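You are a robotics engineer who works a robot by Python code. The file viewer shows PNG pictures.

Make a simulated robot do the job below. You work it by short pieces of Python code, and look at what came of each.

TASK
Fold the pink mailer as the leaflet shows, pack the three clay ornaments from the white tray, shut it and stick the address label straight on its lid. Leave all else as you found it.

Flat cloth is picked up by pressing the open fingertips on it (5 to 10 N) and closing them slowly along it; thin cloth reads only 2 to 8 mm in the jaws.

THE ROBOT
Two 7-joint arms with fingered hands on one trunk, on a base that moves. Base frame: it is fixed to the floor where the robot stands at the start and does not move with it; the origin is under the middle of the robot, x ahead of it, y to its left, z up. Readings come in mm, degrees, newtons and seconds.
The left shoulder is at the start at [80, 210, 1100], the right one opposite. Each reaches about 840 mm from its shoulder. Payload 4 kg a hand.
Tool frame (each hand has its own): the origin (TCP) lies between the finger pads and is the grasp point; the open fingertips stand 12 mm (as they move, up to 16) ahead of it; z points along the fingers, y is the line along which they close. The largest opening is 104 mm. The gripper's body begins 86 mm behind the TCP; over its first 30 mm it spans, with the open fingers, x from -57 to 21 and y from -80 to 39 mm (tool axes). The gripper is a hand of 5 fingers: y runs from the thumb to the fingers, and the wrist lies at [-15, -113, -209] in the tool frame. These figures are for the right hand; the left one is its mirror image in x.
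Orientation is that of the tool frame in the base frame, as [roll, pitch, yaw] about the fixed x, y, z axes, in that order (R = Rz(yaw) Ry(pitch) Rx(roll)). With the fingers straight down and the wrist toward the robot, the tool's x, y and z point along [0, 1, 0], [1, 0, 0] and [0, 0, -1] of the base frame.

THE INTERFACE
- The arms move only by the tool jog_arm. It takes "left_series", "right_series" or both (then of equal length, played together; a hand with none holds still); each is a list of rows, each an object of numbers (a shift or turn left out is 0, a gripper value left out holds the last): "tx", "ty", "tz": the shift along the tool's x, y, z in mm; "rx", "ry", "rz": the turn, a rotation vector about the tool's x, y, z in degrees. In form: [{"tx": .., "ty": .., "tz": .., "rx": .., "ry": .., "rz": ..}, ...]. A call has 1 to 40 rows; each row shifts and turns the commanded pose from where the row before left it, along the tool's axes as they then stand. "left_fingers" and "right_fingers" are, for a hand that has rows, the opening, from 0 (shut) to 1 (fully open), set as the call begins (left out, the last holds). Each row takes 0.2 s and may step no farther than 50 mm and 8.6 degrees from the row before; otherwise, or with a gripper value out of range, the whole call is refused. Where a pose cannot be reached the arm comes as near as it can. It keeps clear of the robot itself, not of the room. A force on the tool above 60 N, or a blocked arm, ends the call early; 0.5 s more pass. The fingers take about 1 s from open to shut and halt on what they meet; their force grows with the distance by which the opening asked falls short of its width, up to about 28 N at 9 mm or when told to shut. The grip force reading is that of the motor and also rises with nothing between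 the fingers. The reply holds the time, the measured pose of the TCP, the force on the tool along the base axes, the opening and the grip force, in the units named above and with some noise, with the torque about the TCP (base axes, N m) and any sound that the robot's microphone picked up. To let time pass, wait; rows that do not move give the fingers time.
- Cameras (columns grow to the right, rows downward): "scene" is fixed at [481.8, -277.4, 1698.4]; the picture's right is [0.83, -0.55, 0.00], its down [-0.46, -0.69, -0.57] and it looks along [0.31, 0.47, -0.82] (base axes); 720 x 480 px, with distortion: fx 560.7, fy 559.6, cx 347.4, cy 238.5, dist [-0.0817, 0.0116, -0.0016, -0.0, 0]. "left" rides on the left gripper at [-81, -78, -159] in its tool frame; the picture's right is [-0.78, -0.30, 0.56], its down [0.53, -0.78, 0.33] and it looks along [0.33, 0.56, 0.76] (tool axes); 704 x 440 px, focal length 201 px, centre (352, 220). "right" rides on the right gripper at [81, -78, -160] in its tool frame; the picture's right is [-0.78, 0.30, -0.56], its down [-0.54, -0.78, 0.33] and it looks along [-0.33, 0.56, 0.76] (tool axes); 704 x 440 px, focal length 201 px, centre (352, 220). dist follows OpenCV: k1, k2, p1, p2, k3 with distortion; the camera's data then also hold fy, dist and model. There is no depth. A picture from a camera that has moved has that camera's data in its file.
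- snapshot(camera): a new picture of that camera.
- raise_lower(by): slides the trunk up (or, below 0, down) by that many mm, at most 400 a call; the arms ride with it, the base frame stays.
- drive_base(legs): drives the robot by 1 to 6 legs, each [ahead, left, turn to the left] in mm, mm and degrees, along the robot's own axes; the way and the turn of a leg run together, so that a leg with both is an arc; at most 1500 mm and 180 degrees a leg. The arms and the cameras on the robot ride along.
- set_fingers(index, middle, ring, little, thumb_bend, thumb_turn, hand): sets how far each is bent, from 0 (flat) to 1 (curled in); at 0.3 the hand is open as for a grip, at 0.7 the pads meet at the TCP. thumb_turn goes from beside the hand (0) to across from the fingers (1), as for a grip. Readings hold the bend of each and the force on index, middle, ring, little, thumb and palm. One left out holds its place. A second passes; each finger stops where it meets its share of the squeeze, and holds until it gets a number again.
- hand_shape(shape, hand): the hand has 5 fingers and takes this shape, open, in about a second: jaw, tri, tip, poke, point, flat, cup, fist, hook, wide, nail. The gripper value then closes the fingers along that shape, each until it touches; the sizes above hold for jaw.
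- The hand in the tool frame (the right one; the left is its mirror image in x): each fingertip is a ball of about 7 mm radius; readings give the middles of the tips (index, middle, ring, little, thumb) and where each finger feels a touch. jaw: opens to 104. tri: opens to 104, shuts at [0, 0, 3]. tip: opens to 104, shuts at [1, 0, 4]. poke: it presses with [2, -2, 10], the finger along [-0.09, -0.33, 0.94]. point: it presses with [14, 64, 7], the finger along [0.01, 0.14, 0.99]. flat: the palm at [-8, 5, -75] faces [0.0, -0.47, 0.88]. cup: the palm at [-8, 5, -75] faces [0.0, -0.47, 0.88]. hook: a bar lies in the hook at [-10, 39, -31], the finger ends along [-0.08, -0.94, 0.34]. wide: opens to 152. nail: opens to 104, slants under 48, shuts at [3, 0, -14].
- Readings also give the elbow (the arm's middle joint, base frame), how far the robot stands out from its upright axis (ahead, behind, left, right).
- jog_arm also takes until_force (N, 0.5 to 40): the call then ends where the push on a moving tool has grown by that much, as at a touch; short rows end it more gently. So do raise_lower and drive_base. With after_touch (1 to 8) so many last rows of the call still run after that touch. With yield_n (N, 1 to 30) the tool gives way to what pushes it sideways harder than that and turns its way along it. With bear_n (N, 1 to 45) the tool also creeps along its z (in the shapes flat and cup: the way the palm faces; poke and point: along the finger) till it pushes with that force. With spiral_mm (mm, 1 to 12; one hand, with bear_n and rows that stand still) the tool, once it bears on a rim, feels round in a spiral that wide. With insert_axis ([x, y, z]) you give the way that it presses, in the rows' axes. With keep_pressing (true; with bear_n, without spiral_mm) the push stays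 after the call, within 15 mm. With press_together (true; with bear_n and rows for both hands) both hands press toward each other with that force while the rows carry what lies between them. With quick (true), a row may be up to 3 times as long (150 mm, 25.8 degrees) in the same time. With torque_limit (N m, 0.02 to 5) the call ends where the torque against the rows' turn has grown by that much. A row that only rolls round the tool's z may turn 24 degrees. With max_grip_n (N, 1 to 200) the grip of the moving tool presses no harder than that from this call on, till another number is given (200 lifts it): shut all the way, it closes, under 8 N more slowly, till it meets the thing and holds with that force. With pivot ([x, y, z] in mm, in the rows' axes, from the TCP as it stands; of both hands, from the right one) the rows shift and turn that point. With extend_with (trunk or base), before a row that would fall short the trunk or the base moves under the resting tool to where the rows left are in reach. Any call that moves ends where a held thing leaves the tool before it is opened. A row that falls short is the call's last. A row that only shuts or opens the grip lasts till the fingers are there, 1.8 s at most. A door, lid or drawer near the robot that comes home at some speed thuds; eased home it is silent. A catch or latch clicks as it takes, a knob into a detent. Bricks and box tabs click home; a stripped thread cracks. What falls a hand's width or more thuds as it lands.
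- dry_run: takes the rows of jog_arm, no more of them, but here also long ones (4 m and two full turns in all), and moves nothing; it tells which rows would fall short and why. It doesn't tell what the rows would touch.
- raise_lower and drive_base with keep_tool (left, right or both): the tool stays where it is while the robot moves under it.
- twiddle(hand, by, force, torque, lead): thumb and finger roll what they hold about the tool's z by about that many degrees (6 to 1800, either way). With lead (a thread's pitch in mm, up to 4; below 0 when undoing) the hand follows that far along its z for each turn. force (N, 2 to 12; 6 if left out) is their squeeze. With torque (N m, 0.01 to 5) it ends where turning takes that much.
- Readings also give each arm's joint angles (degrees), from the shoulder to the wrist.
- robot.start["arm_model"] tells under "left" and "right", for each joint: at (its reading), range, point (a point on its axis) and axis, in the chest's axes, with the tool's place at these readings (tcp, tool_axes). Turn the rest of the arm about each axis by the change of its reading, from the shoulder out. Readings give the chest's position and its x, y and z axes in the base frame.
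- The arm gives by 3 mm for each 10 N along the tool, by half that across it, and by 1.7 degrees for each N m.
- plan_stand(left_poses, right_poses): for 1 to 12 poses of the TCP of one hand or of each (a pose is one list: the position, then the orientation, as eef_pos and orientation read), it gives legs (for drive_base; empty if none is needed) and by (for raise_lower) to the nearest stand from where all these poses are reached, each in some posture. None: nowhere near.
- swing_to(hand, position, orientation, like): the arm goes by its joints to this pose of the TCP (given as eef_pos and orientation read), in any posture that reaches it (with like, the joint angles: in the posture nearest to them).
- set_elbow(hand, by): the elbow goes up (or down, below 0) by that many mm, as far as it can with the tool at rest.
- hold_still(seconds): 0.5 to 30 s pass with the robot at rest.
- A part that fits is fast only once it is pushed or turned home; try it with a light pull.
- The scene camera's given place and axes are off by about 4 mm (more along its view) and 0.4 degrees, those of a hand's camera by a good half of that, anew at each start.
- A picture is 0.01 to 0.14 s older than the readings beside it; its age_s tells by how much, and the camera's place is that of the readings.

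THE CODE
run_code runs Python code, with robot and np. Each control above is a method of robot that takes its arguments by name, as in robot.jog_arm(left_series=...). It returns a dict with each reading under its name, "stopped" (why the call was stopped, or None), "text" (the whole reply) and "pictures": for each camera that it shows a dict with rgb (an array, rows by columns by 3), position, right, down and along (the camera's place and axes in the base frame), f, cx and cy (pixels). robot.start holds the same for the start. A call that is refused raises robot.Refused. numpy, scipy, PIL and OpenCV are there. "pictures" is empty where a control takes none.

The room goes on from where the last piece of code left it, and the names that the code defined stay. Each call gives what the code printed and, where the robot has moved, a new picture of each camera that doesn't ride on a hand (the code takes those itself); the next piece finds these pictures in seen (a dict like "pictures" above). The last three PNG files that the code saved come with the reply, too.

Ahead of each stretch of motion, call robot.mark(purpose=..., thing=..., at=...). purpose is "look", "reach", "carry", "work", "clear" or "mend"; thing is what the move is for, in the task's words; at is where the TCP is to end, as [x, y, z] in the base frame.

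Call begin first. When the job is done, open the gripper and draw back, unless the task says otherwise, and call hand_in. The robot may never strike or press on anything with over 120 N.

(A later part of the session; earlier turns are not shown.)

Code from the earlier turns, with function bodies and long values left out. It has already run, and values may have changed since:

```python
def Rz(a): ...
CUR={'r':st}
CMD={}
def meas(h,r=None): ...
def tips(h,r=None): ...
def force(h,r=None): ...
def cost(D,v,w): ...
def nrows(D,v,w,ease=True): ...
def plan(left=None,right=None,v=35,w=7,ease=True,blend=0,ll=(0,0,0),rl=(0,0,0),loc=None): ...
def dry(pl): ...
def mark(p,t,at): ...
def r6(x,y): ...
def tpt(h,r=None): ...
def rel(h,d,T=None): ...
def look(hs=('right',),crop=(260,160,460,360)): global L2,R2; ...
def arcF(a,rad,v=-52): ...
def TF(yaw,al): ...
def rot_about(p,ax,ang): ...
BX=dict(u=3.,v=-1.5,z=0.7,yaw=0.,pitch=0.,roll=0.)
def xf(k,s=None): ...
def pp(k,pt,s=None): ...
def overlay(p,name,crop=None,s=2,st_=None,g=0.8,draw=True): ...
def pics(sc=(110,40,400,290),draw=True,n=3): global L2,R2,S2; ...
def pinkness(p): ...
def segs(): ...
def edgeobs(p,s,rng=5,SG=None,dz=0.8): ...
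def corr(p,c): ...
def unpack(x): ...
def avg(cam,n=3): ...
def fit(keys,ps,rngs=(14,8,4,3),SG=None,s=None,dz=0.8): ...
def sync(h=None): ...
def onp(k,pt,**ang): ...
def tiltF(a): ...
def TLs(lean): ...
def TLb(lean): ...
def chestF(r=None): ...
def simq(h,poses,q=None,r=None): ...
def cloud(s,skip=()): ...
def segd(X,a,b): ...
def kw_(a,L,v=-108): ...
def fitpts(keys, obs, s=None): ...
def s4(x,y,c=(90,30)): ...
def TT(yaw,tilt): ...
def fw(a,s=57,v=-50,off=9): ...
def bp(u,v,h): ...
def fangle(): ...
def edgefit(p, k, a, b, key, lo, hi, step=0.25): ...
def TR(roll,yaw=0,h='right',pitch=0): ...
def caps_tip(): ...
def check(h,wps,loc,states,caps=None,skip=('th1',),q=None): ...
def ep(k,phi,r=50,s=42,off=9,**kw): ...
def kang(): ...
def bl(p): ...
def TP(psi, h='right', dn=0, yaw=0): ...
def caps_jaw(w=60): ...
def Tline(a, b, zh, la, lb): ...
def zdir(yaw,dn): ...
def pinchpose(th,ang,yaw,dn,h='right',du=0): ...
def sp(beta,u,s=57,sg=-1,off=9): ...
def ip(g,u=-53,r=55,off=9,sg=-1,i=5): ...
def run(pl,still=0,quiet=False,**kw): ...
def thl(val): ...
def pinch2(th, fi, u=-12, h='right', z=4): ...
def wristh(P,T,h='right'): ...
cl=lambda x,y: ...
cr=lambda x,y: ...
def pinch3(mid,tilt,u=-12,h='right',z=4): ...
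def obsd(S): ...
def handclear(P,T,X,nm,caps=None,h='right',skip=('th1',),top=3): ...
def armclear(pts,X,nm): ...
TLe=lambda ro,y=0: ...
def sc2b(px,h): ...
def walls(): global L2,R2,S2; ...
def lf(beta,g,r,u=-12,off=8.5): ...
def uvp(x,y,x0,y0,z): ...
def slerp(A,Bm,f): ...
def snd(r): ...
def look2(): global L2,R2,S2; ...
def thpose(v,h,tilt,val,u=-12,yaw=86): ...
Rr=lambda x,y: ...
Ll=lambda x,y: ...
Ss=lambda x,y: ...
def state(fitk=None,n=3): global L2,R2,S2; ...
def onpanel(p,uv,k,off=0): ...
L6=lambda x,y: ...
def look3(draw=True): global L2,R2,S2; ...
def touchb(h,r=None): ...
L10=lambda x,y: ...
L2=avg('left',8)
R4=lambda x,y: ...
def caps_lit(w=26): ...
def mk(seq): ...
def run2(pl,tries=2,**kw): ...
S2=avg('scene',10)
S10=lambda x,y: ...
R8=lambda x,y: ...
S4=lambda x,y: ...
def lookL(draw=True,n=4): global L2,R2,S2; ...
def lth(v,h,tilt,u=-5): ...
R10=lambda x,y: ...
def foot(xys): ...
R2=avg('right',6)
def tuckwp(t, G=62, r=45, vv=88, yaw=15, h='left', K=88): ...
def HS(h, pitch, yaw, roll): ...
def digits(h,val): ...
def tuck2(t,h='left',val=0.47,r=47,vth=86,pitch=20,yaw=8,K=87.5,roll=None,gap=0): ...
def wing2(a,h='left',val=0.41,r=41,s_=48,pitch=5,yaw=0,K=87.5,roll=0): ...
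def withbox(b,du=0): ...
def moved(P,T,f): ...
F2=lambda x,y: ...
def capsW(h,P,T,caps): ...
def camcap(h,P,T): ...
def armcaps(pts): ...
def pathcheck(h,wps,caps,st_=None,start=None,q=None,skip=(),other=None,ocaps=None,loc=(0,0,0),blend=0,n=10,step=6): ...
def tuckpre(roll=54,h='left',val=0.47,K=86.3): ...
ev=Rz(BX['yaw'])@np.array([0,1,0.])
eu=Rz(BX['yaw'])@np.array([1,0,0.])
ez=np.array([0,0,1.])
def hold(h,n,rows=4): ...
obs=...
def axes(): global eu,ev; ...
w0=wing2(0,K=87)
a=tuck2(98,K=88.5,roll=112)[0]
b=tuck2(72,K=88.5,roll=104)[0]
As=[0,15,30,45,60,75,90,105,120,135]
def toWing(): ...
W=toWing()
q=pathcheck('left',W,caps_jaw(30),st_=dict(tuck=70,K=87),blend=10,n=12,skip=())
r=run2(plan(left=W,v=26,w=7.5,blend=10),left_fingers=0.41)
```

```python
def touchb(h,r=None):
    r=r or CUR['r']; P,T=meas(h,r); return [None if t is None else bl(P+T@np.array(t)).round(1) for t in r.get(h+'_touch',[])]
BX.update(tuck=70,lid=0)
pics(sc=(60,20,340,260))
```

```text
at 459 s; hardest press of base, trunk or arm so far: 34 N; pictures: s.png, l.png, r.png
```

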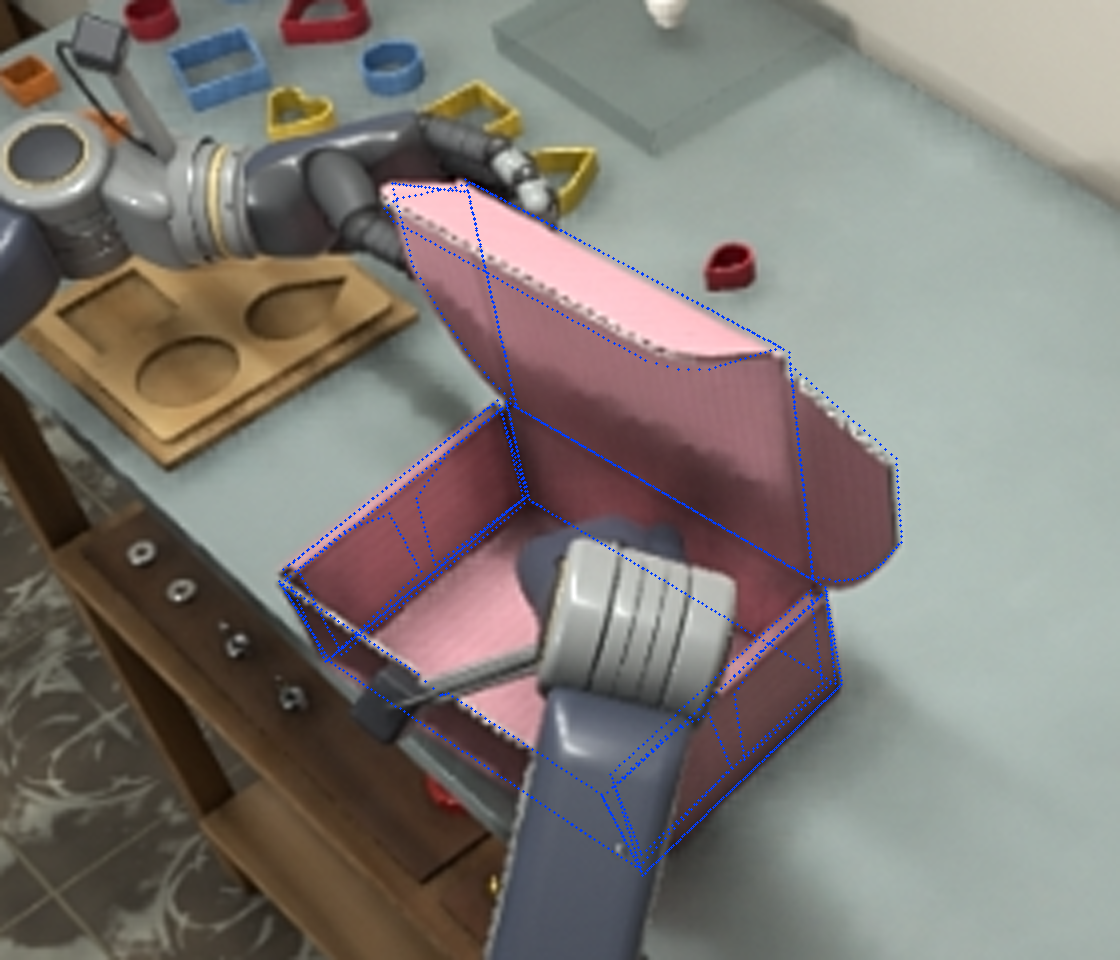

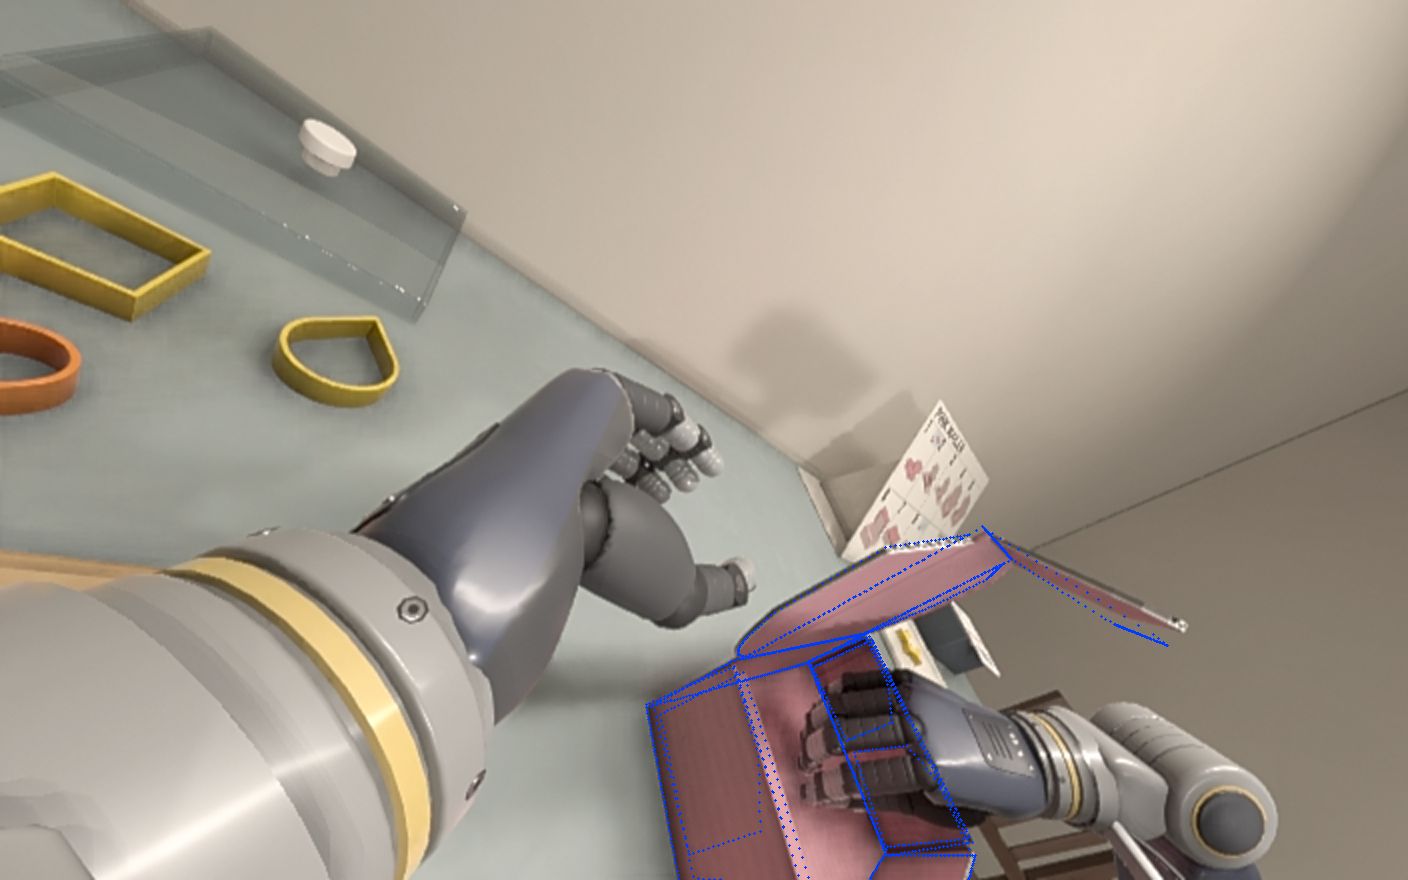

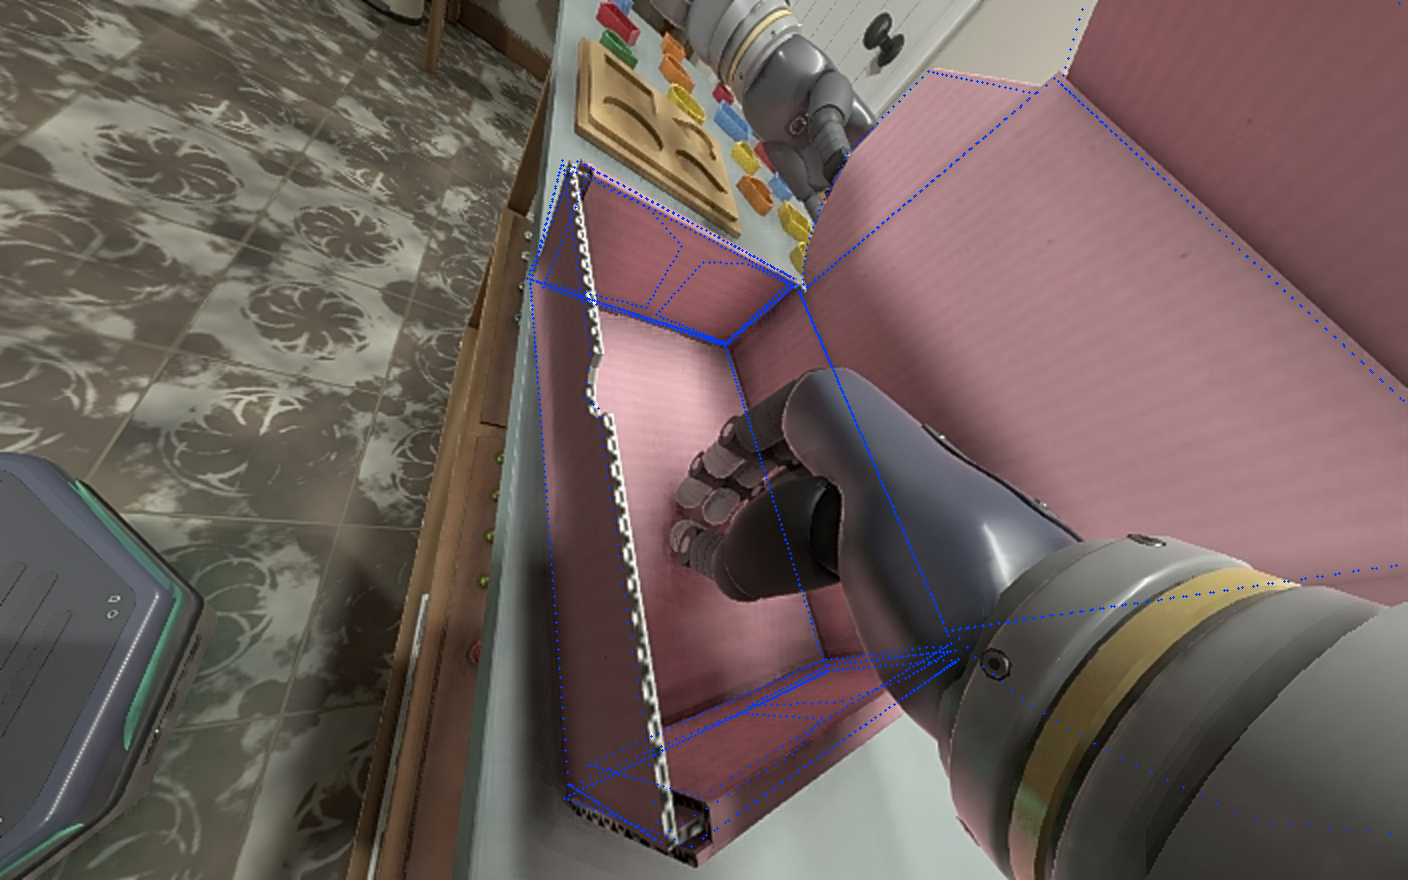

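```python
BX.update(u=-70.2,F=85.2,tuck=63,lid=0)
off=-1.5*eu+0.8*ev
W=[]
for a,K in ((-8,86.5),(0,87),(15,88),(30,88),(45,88),(60,88),(75,87.5),(90,87.5),(105,87),(120,87),(138,87)):
    w=wing2(a,K=K); W.append((w[0]+off,w[1]))
mark('work','left wing of the lid, fold',W[-1][0])
r=run2(plan(left=W,v=11,blend=3)); snd(r)
print(touchb('left'),force('right'))
BX.update(wL=135)
pics(sc=(60,20,340,260))
```

```text
t 462.4 stopped: None | base [123.4, 329.2, 13.0] chest z 1099.0
  TEXT ['left_touch: [-, -, -, -, [-2.3, -26.8, 8.1]]', 'right_still pressing with: 25', 'right_touch: [-, -, -, -, [2.6, -13.2, 11.2]]', "left joints allow a turn about the tool's z of: [90.0, -140.0]", 'hardest press of base, trunk or arm so far: 34 N']
  left P [ -9.5 112.8 119.4] cmd-P [-1.2 -1.2  0.7] dang 0.5 F [-0.4  1.9  1.1] w 43.6 ff [0.0, 0.0, 0.0, 0.0, 2.4, 0.0] 
     q [51.5, 38.7, -53.9, 81.1, 100.9, -45.7, 21.4] idx [ 19.  111.8 124.5] thumb [-39.5 105.7 121.1]
[None, None, None, None, array([ 45.4,  77.5, 121.1])] [ 0.3  0.1 23.4]
at 463 s; hardest press of base, trunk or arm so far: 34 N; pictures: scene, s.png, l.png, r.png
```

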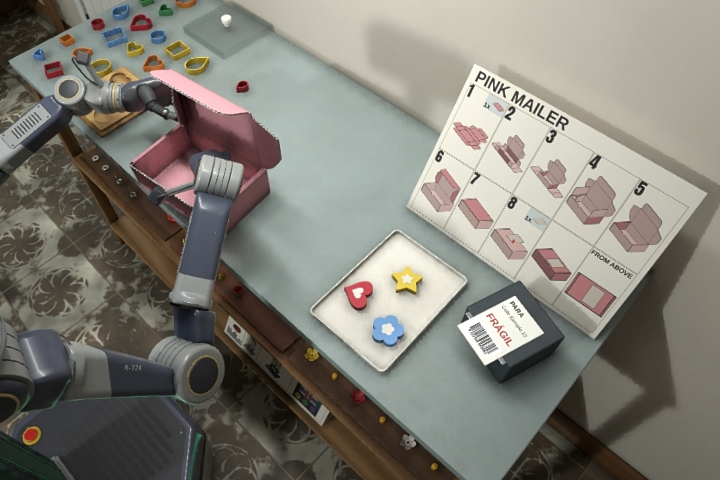

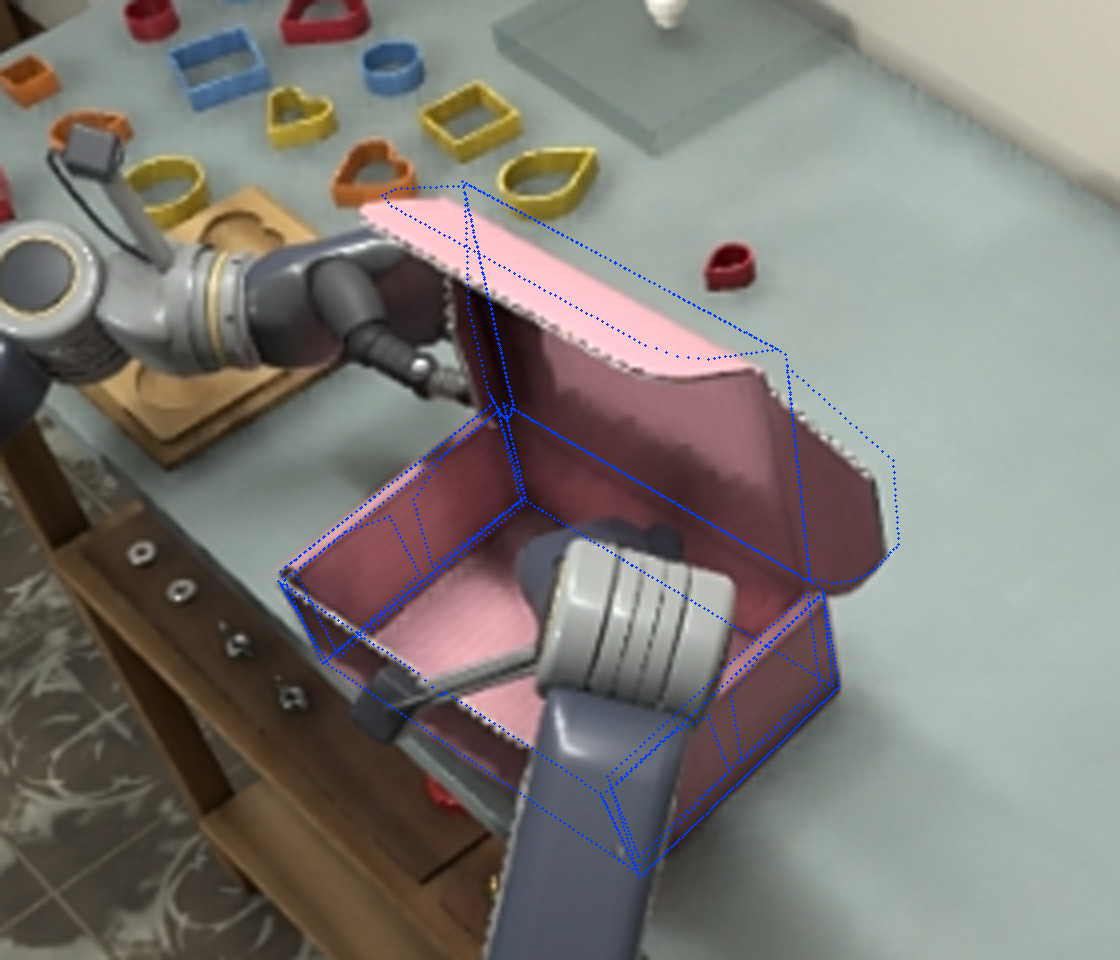

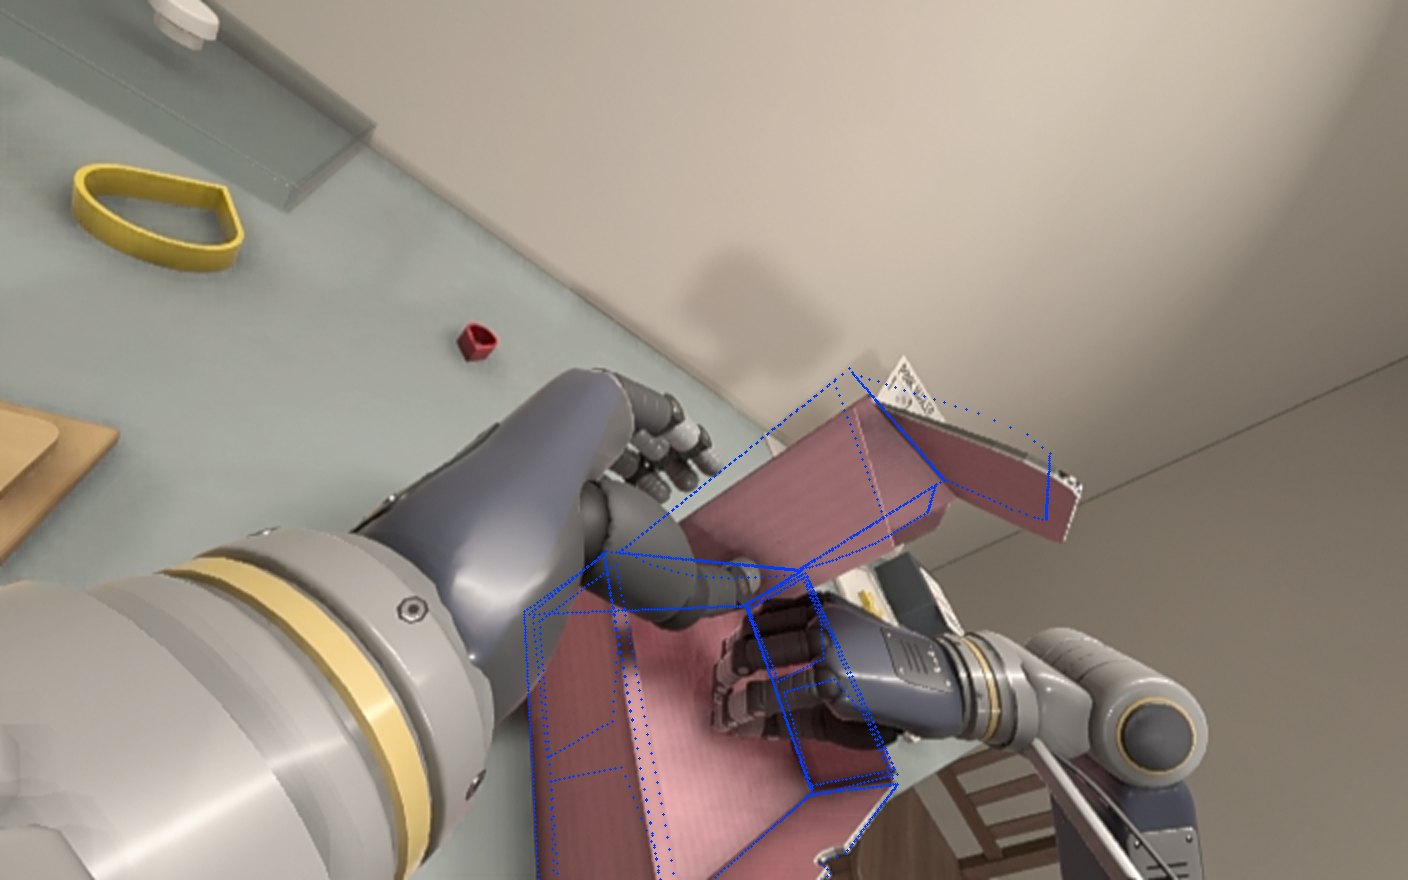

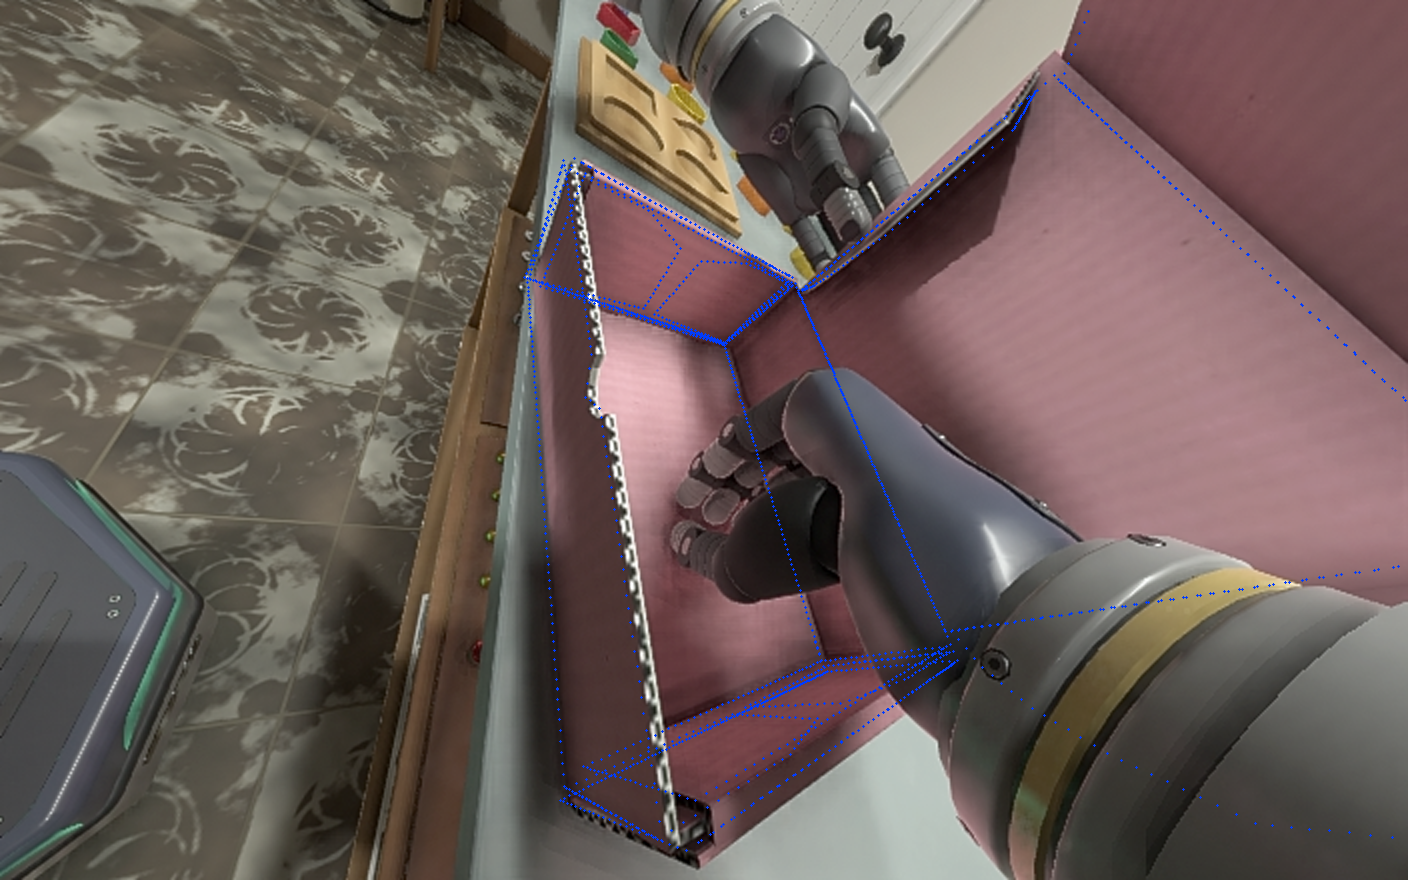

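```python
P,T=CMD['left']
mark('work','left wing of the lid, pinch the crease',P-ev*11)
r=run(plan(left=[(P-ev*11-eu*1,T)],v=3),still=4,left_fingers=0.04,max_grip_n=12); snd(r)
print(touchb('left'),force('right'),bl(tips('left')).round(1))
BX.update(wL=165,lid=5)
pics(sc=(60,20,340,260))
```

```text
t 464.8 stopped: None | base [123.5, 329.2, 13.0] chest z 1098.4
  TEXT ['left_touch: [[-5.2, -6.4, 2.6], [11.9, -3.3, 3.6], -, [43.8, -0.9, -12.0], [-0.5, -13.2, 4.2]]', 'right_still pressing with: 25', 'right_touch: [-, -, -, -, [3.5, -13.4, 10.6]]', "left joints allow a turn about the tool's z of: [100.0, -140.0]", 'hardest press of base, trunk or arm so far: 34 N']
  left P [ -6.5 101.7 120. ] cmd-P [-3.8 -1.1  0.1] dang 0.1 F [ 2.2  2.3 -0.7] w 0.6 ff [5.9, 2.3, 0.2, 0.9, 6.6, 0.1] 
     q [50.9, 38.8, -55.5, 81.8, 100.3, -43.2, 22.3] idx [ -6.5  98.2 125.6] thumb [-23.8  96.6 120. ]
[array([ 67.4,  71.1, 125. ]), array([ 70.5,  71.5, 107.8]), None, array([72.9, 89.9, 77.4]), array([ 60.6,  69.9, 120.1])] [ 1.5 -0.5 24.8] [[ 73.4  70.6 125.6]
 [ 75.4  71.  109.5]
 [ 77.6  76.1  93.8]
 [ 77.7  89.9  78.2]
 [ 56.   71.3 120. ]]
at 465 s; hardest press of base, trunk or arm so far: 34 N; pictures: scene, s.png, l.png, r.png
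```

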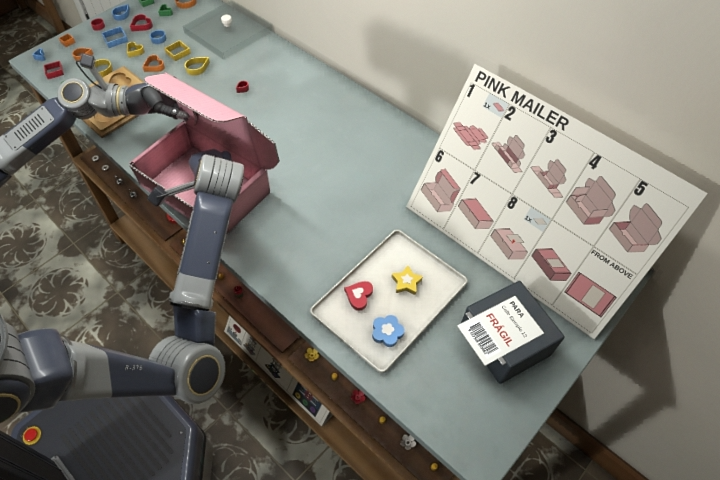

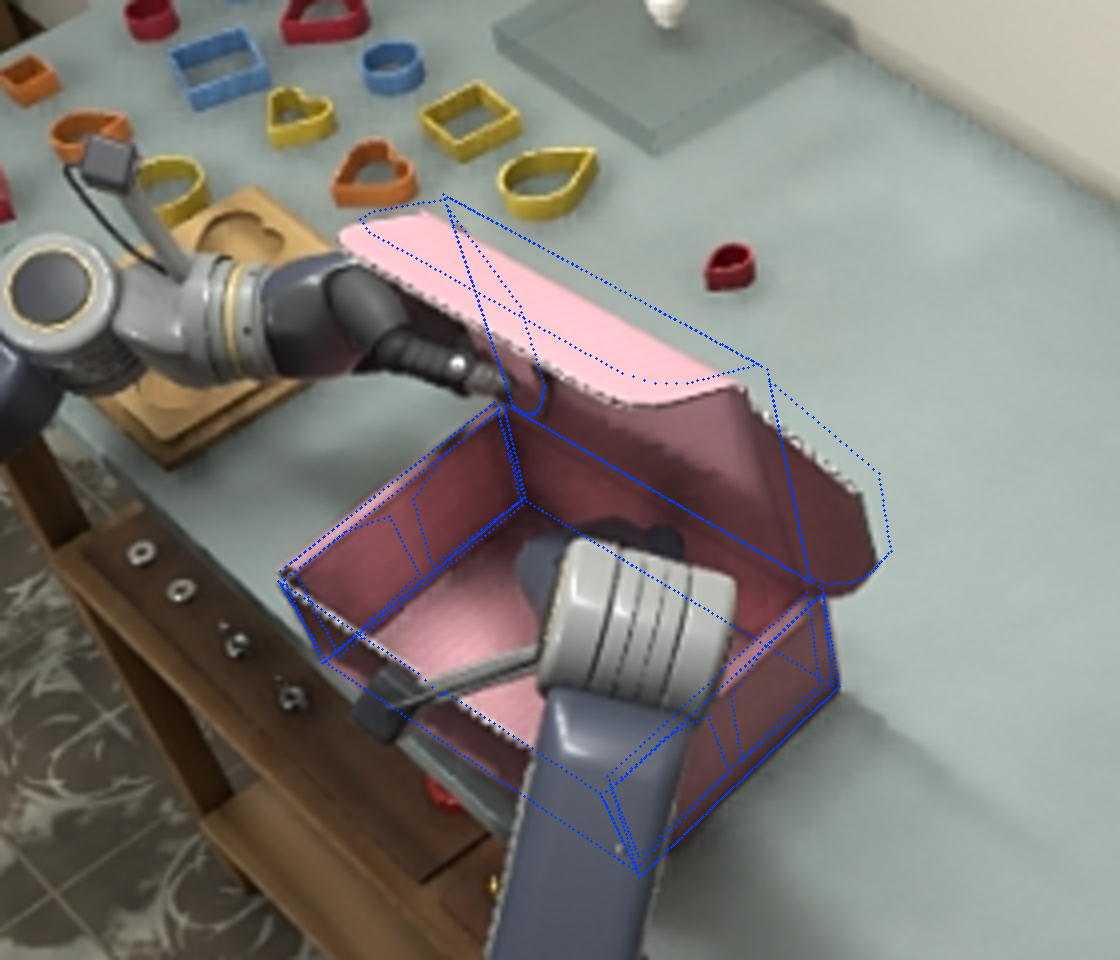

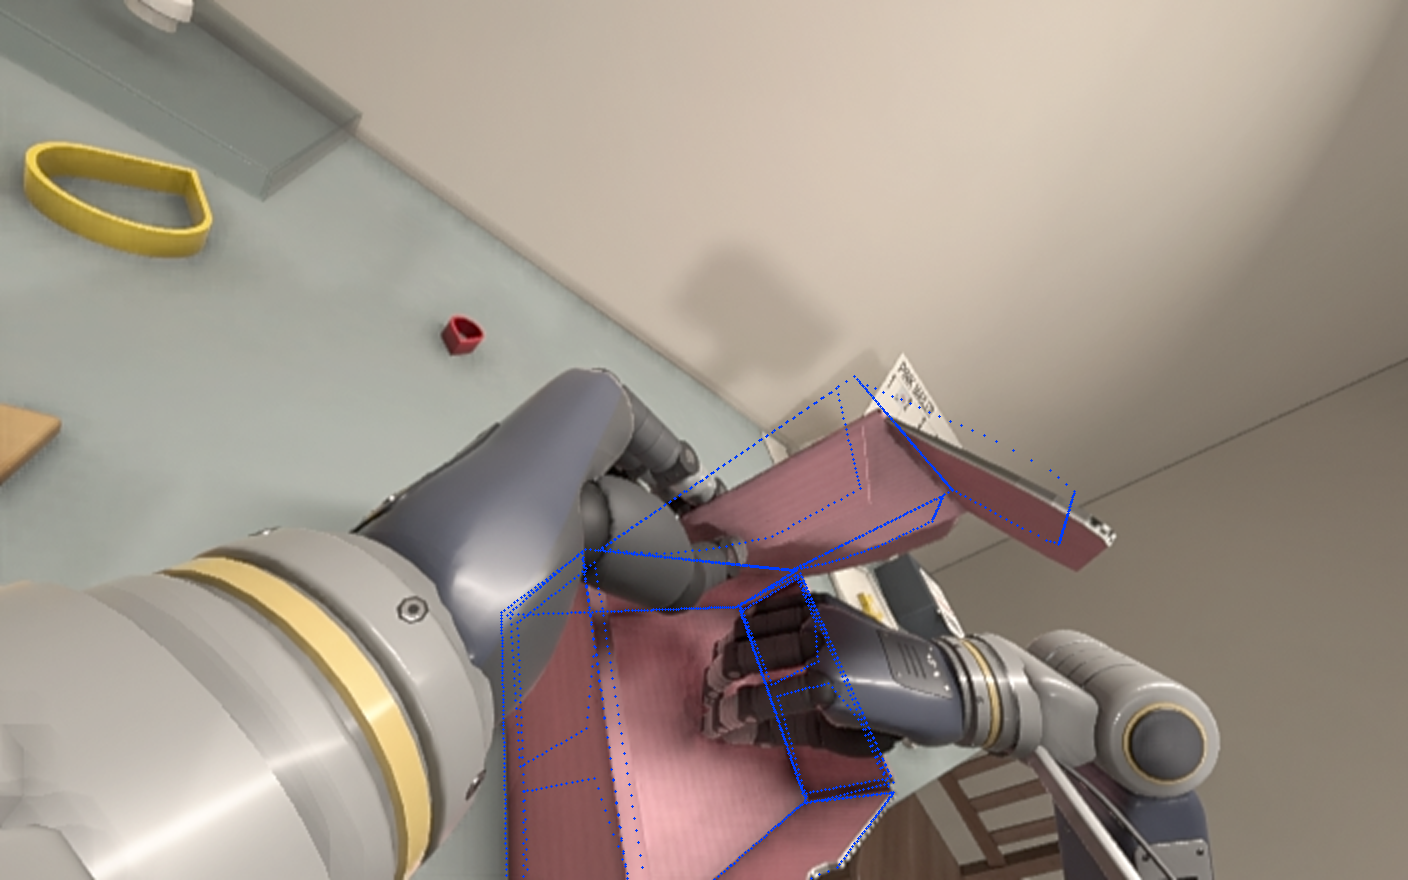

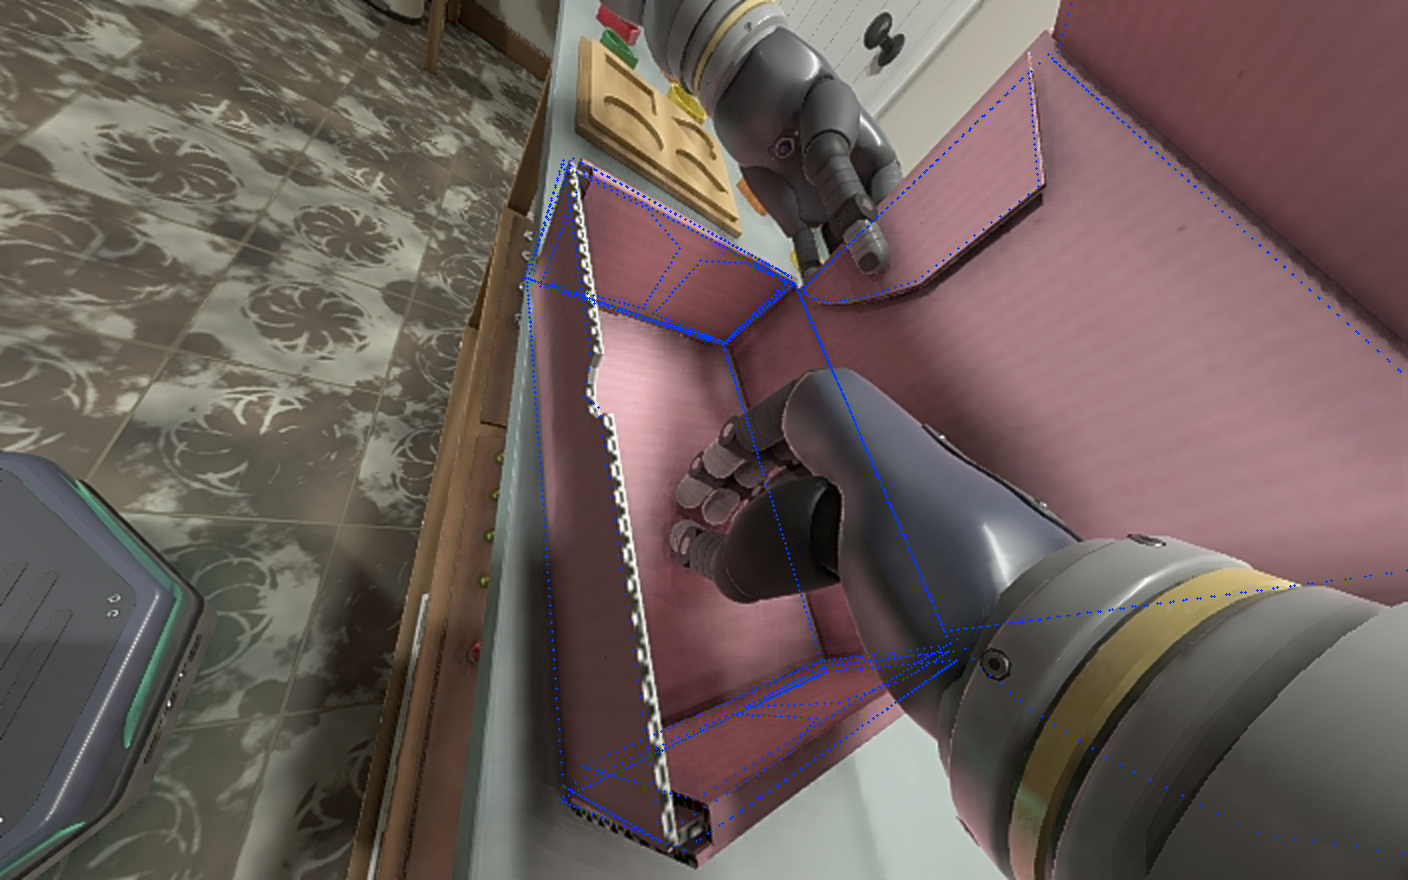

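```python
P,T=CMD['left']
w=wing2(135,K=88); w2=wing2(100,K=88); w3=wing2(75,K=88)
W=[(P+ev*2+eu*1,T),(w[0],w[1]),(w2[0],w2[1]),(w3[0]+ev*6,w3[1]),(w3[0]+ev*32-eu*14+ez*8,w3[1])]
mark('clear','left wing of the lid',W[-1][0])
pl=plan(left=W,v=16,blend=5); pl['left']=[pl['left'][0]]*2+pl['left']
r=run2(pl,left_fingers=0.41,max_grip_n=200); snd(r)
print(touchb('left'),force('right'),bl(tips('left')).round(1))
BX.update(wL=90,lid=2)
pics(sc=(60,20,340,260))
```

```text
t 467.3 stopped: None | base [123.4, 329.2, 13.0] chest z 1099.0
  TEXT ['right_still pressing with: 25', 'right_touch: [-, -, -, -, [2.6, -13.2, 11.9]]', "left joints allow a turn about the tool's z of: [90.0, -130.0]", 'hardest press of base, trunk or arm so far: 34 N']
  left P [-39.6 184.7 123.6] cmd-P [-2.5 -1.5  0.8] dang 0.2 F [0.7 1.4 0.7] w 42.7 ff [0.0, 0.0, 0.1, 0.0, 0.1, 0.1] 
     q [61.9, 38.2, -52.4, 81.8, 104.7, -56.4, 18.3] idx [-11.3 183.3 129.2] thumb [-67.6 178.2 125.2]
[] [-0.2 -0.1 25.1] [[ 79.6 155.7 129.2]
 [ 80.9 157.9 112.5]
 [ 80.5 162.9  96.4]
 [ 81.9 176.   82.8]
 [ 23.1 157.8 125.2]]
at 467 s; hardest press of base, trunk or arm so far: 34 N; pictures: scene, s.png, l.png, r.png
```

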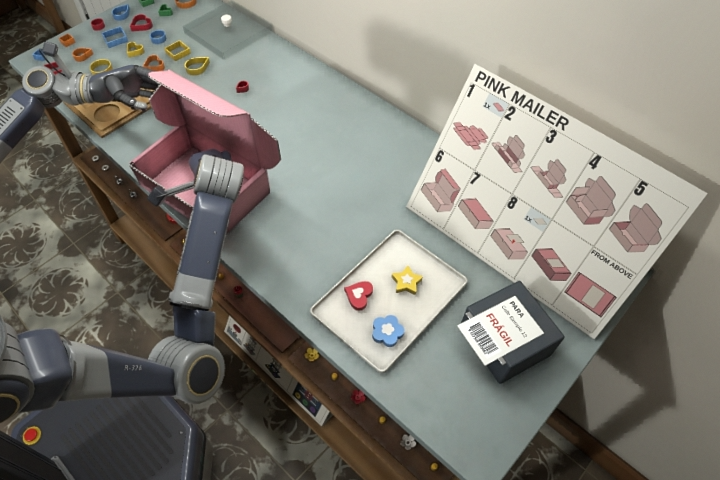

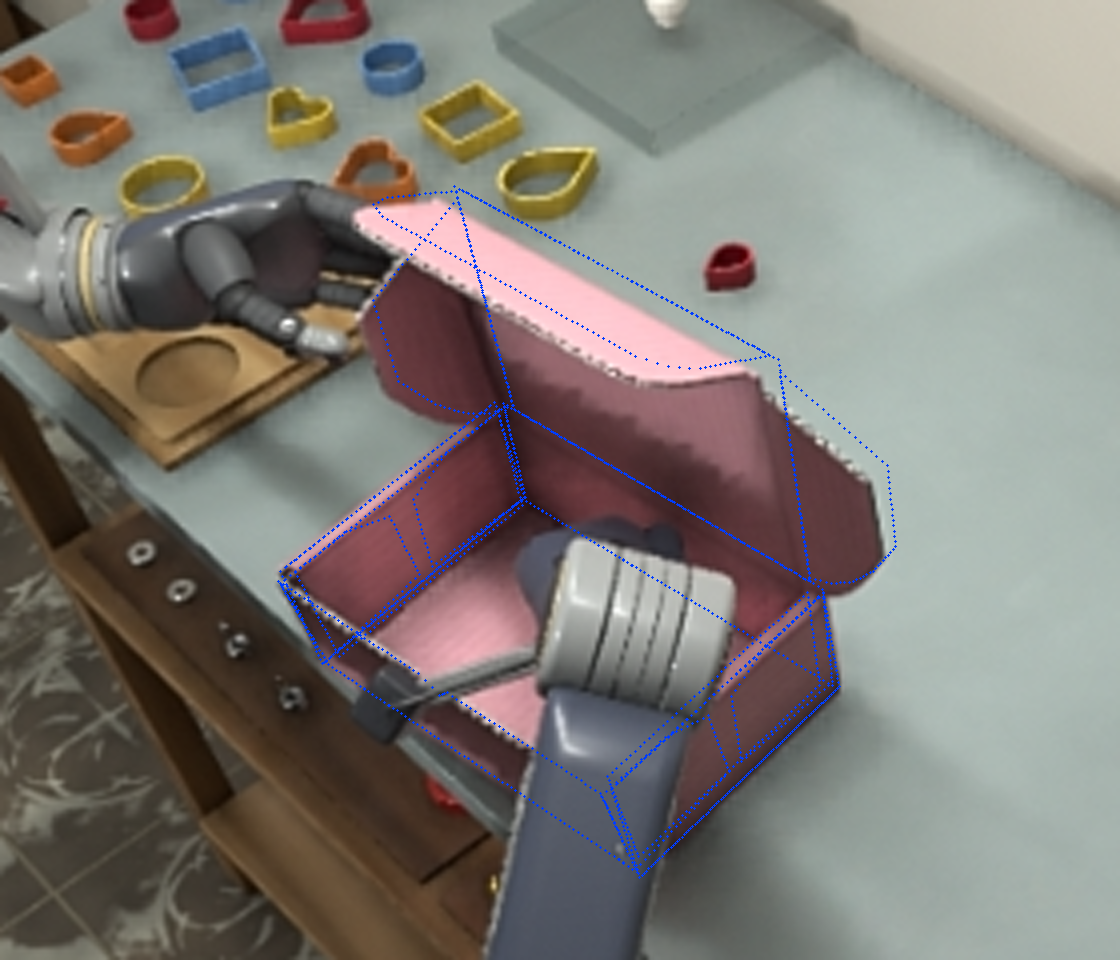

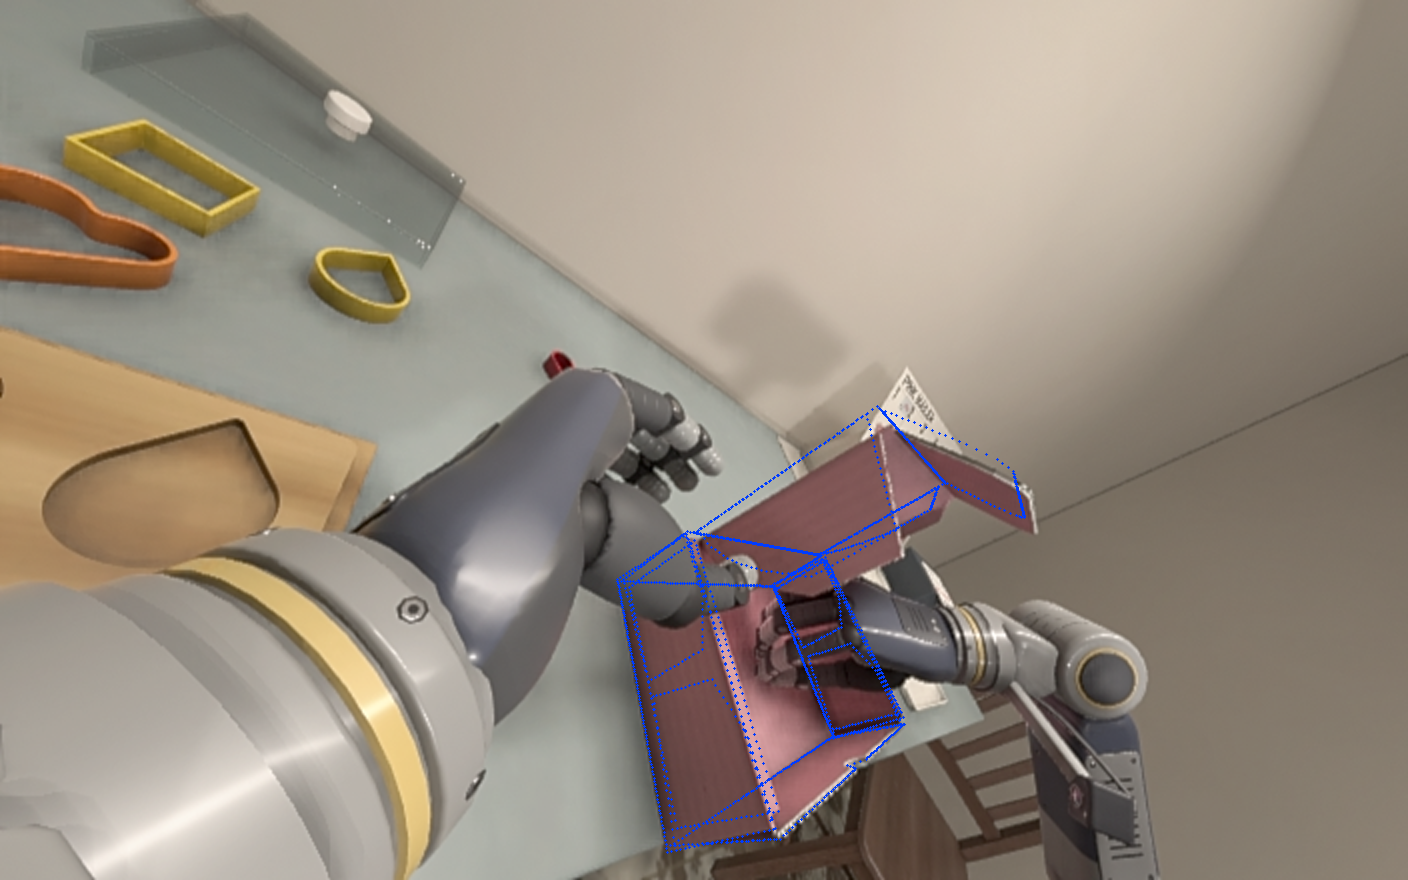

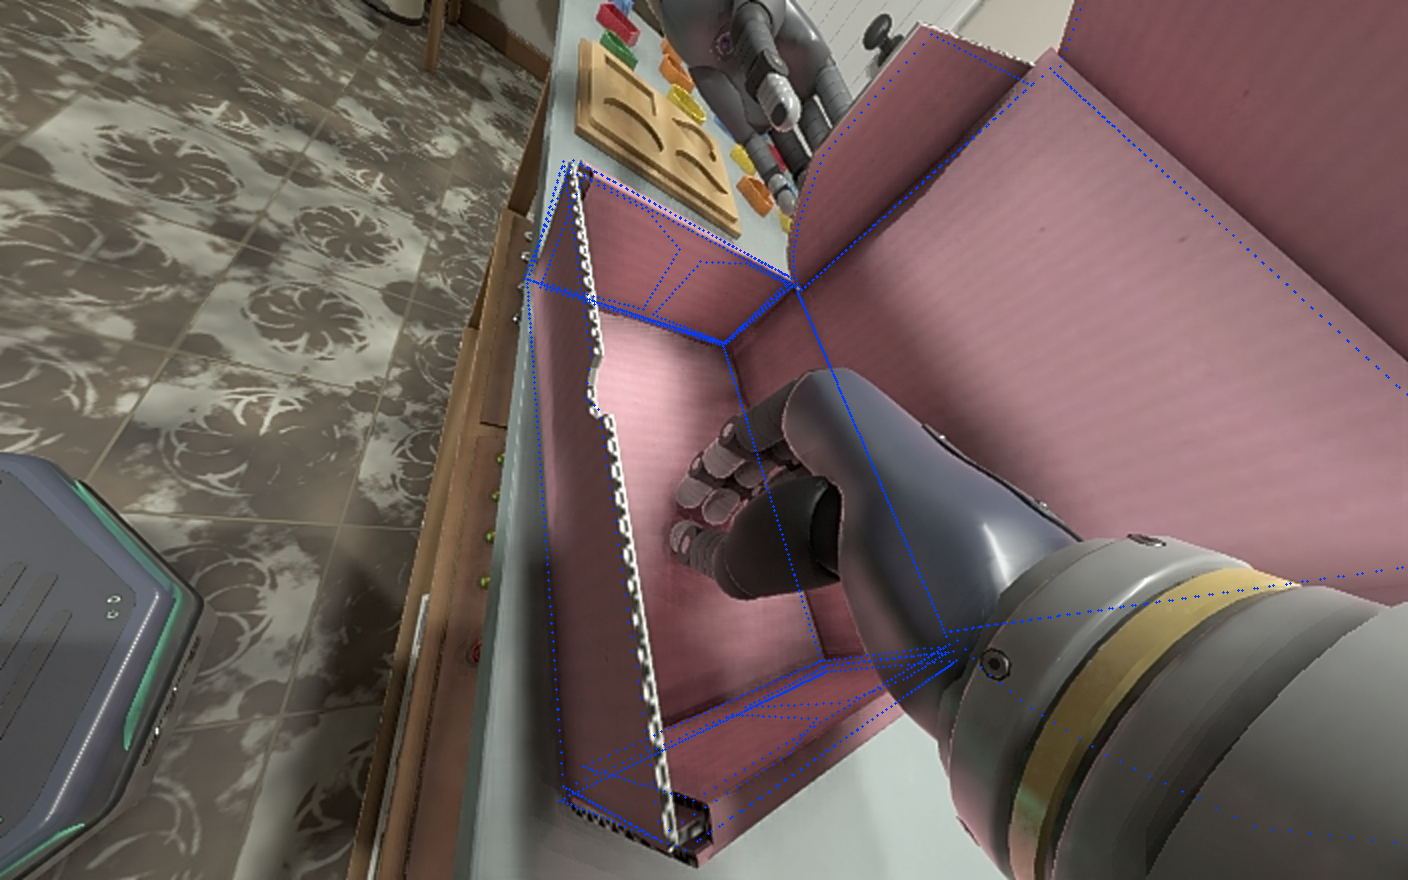

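```python
Sx=lambda x,y: uvp(x,y,60,20,4)
obs=[(S2,Sx(283,577),'F',[(-140.5,110)]),(R2,F2(573,162),'F',[(-140.5,110)]),(R2,F2(676,842),'F',[(-140.5,-110)]),(R2,F2(601,354),'F',[(-140.5,10)]),(R2,F2(609,415),'F',[(-140.5,-10)]),
(L2,F2(777,836),'F',[(-140.5,110)]),(L2,F2(902,720),'F',[(-140.5,-110)]),(L2,F2(668,852),'floor',[(-72.5,114)]),(L2,F2(620,580),'floor',[(72.5,114)]),
(R2,F2(920,24),'wL',[(252,162)]),(R2,F2(1052,47),'lid',[(280,102)]),(S2,Sx(360,316),'wL',[(252,162)]),(L2,F2(903,556),'wL',[(252,162)]),(L2,F2(888,427),'lid',[(280,102)]),
(S2,Sx(872,483),'wR',[(252,-162)]),(S2,Sx(839,690),'floor',[(72.5,-114)]),(S2,Sx(754,372),'lid',[(280,-102)]),(L2,F2(1036,530),'tuck',[(344,-78)]),(L2,F2(1035,492),'tuck',[(344,78)]),(S2,Sx(600,372),'tuck',[(344,78),(344,-78)])]
fitpts(['u','v','yaw','F','K','lid','wL','tuck'],obs); axes()
overlay(S2,'s.png',(60,20,340,260),4,g=1); overlay(L2,'l.png',(280,170,560,440),4)
```

```text
fitpts {'u': -70.6, 'v': 17.8, 'yaw': 7.4, 'F': 87.8, 'K': 91.3, 'lid': -0.5, 'wL': 92.7, 'tuck': 60.1} res [ 0.2  0.4 -1.6  2.  -1.  -0.9 -0.7  2.5 -0.6 -1.1  1.1 -2.7  0.4  0.  -0.2  0.3 -1.2  0.5 -1.4  0.1 -3.3  1.   0.5  1.1  1.7 -0.7  1.5 -1.6  0.2 -0.5  0.5 -0.1  1.8
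  1.   0.6  0.8 -0.7  0.5  2.1]
at 467 s; hardest press of base, trunk or arm so far: 34 N; pictures: s.png, l.png
```

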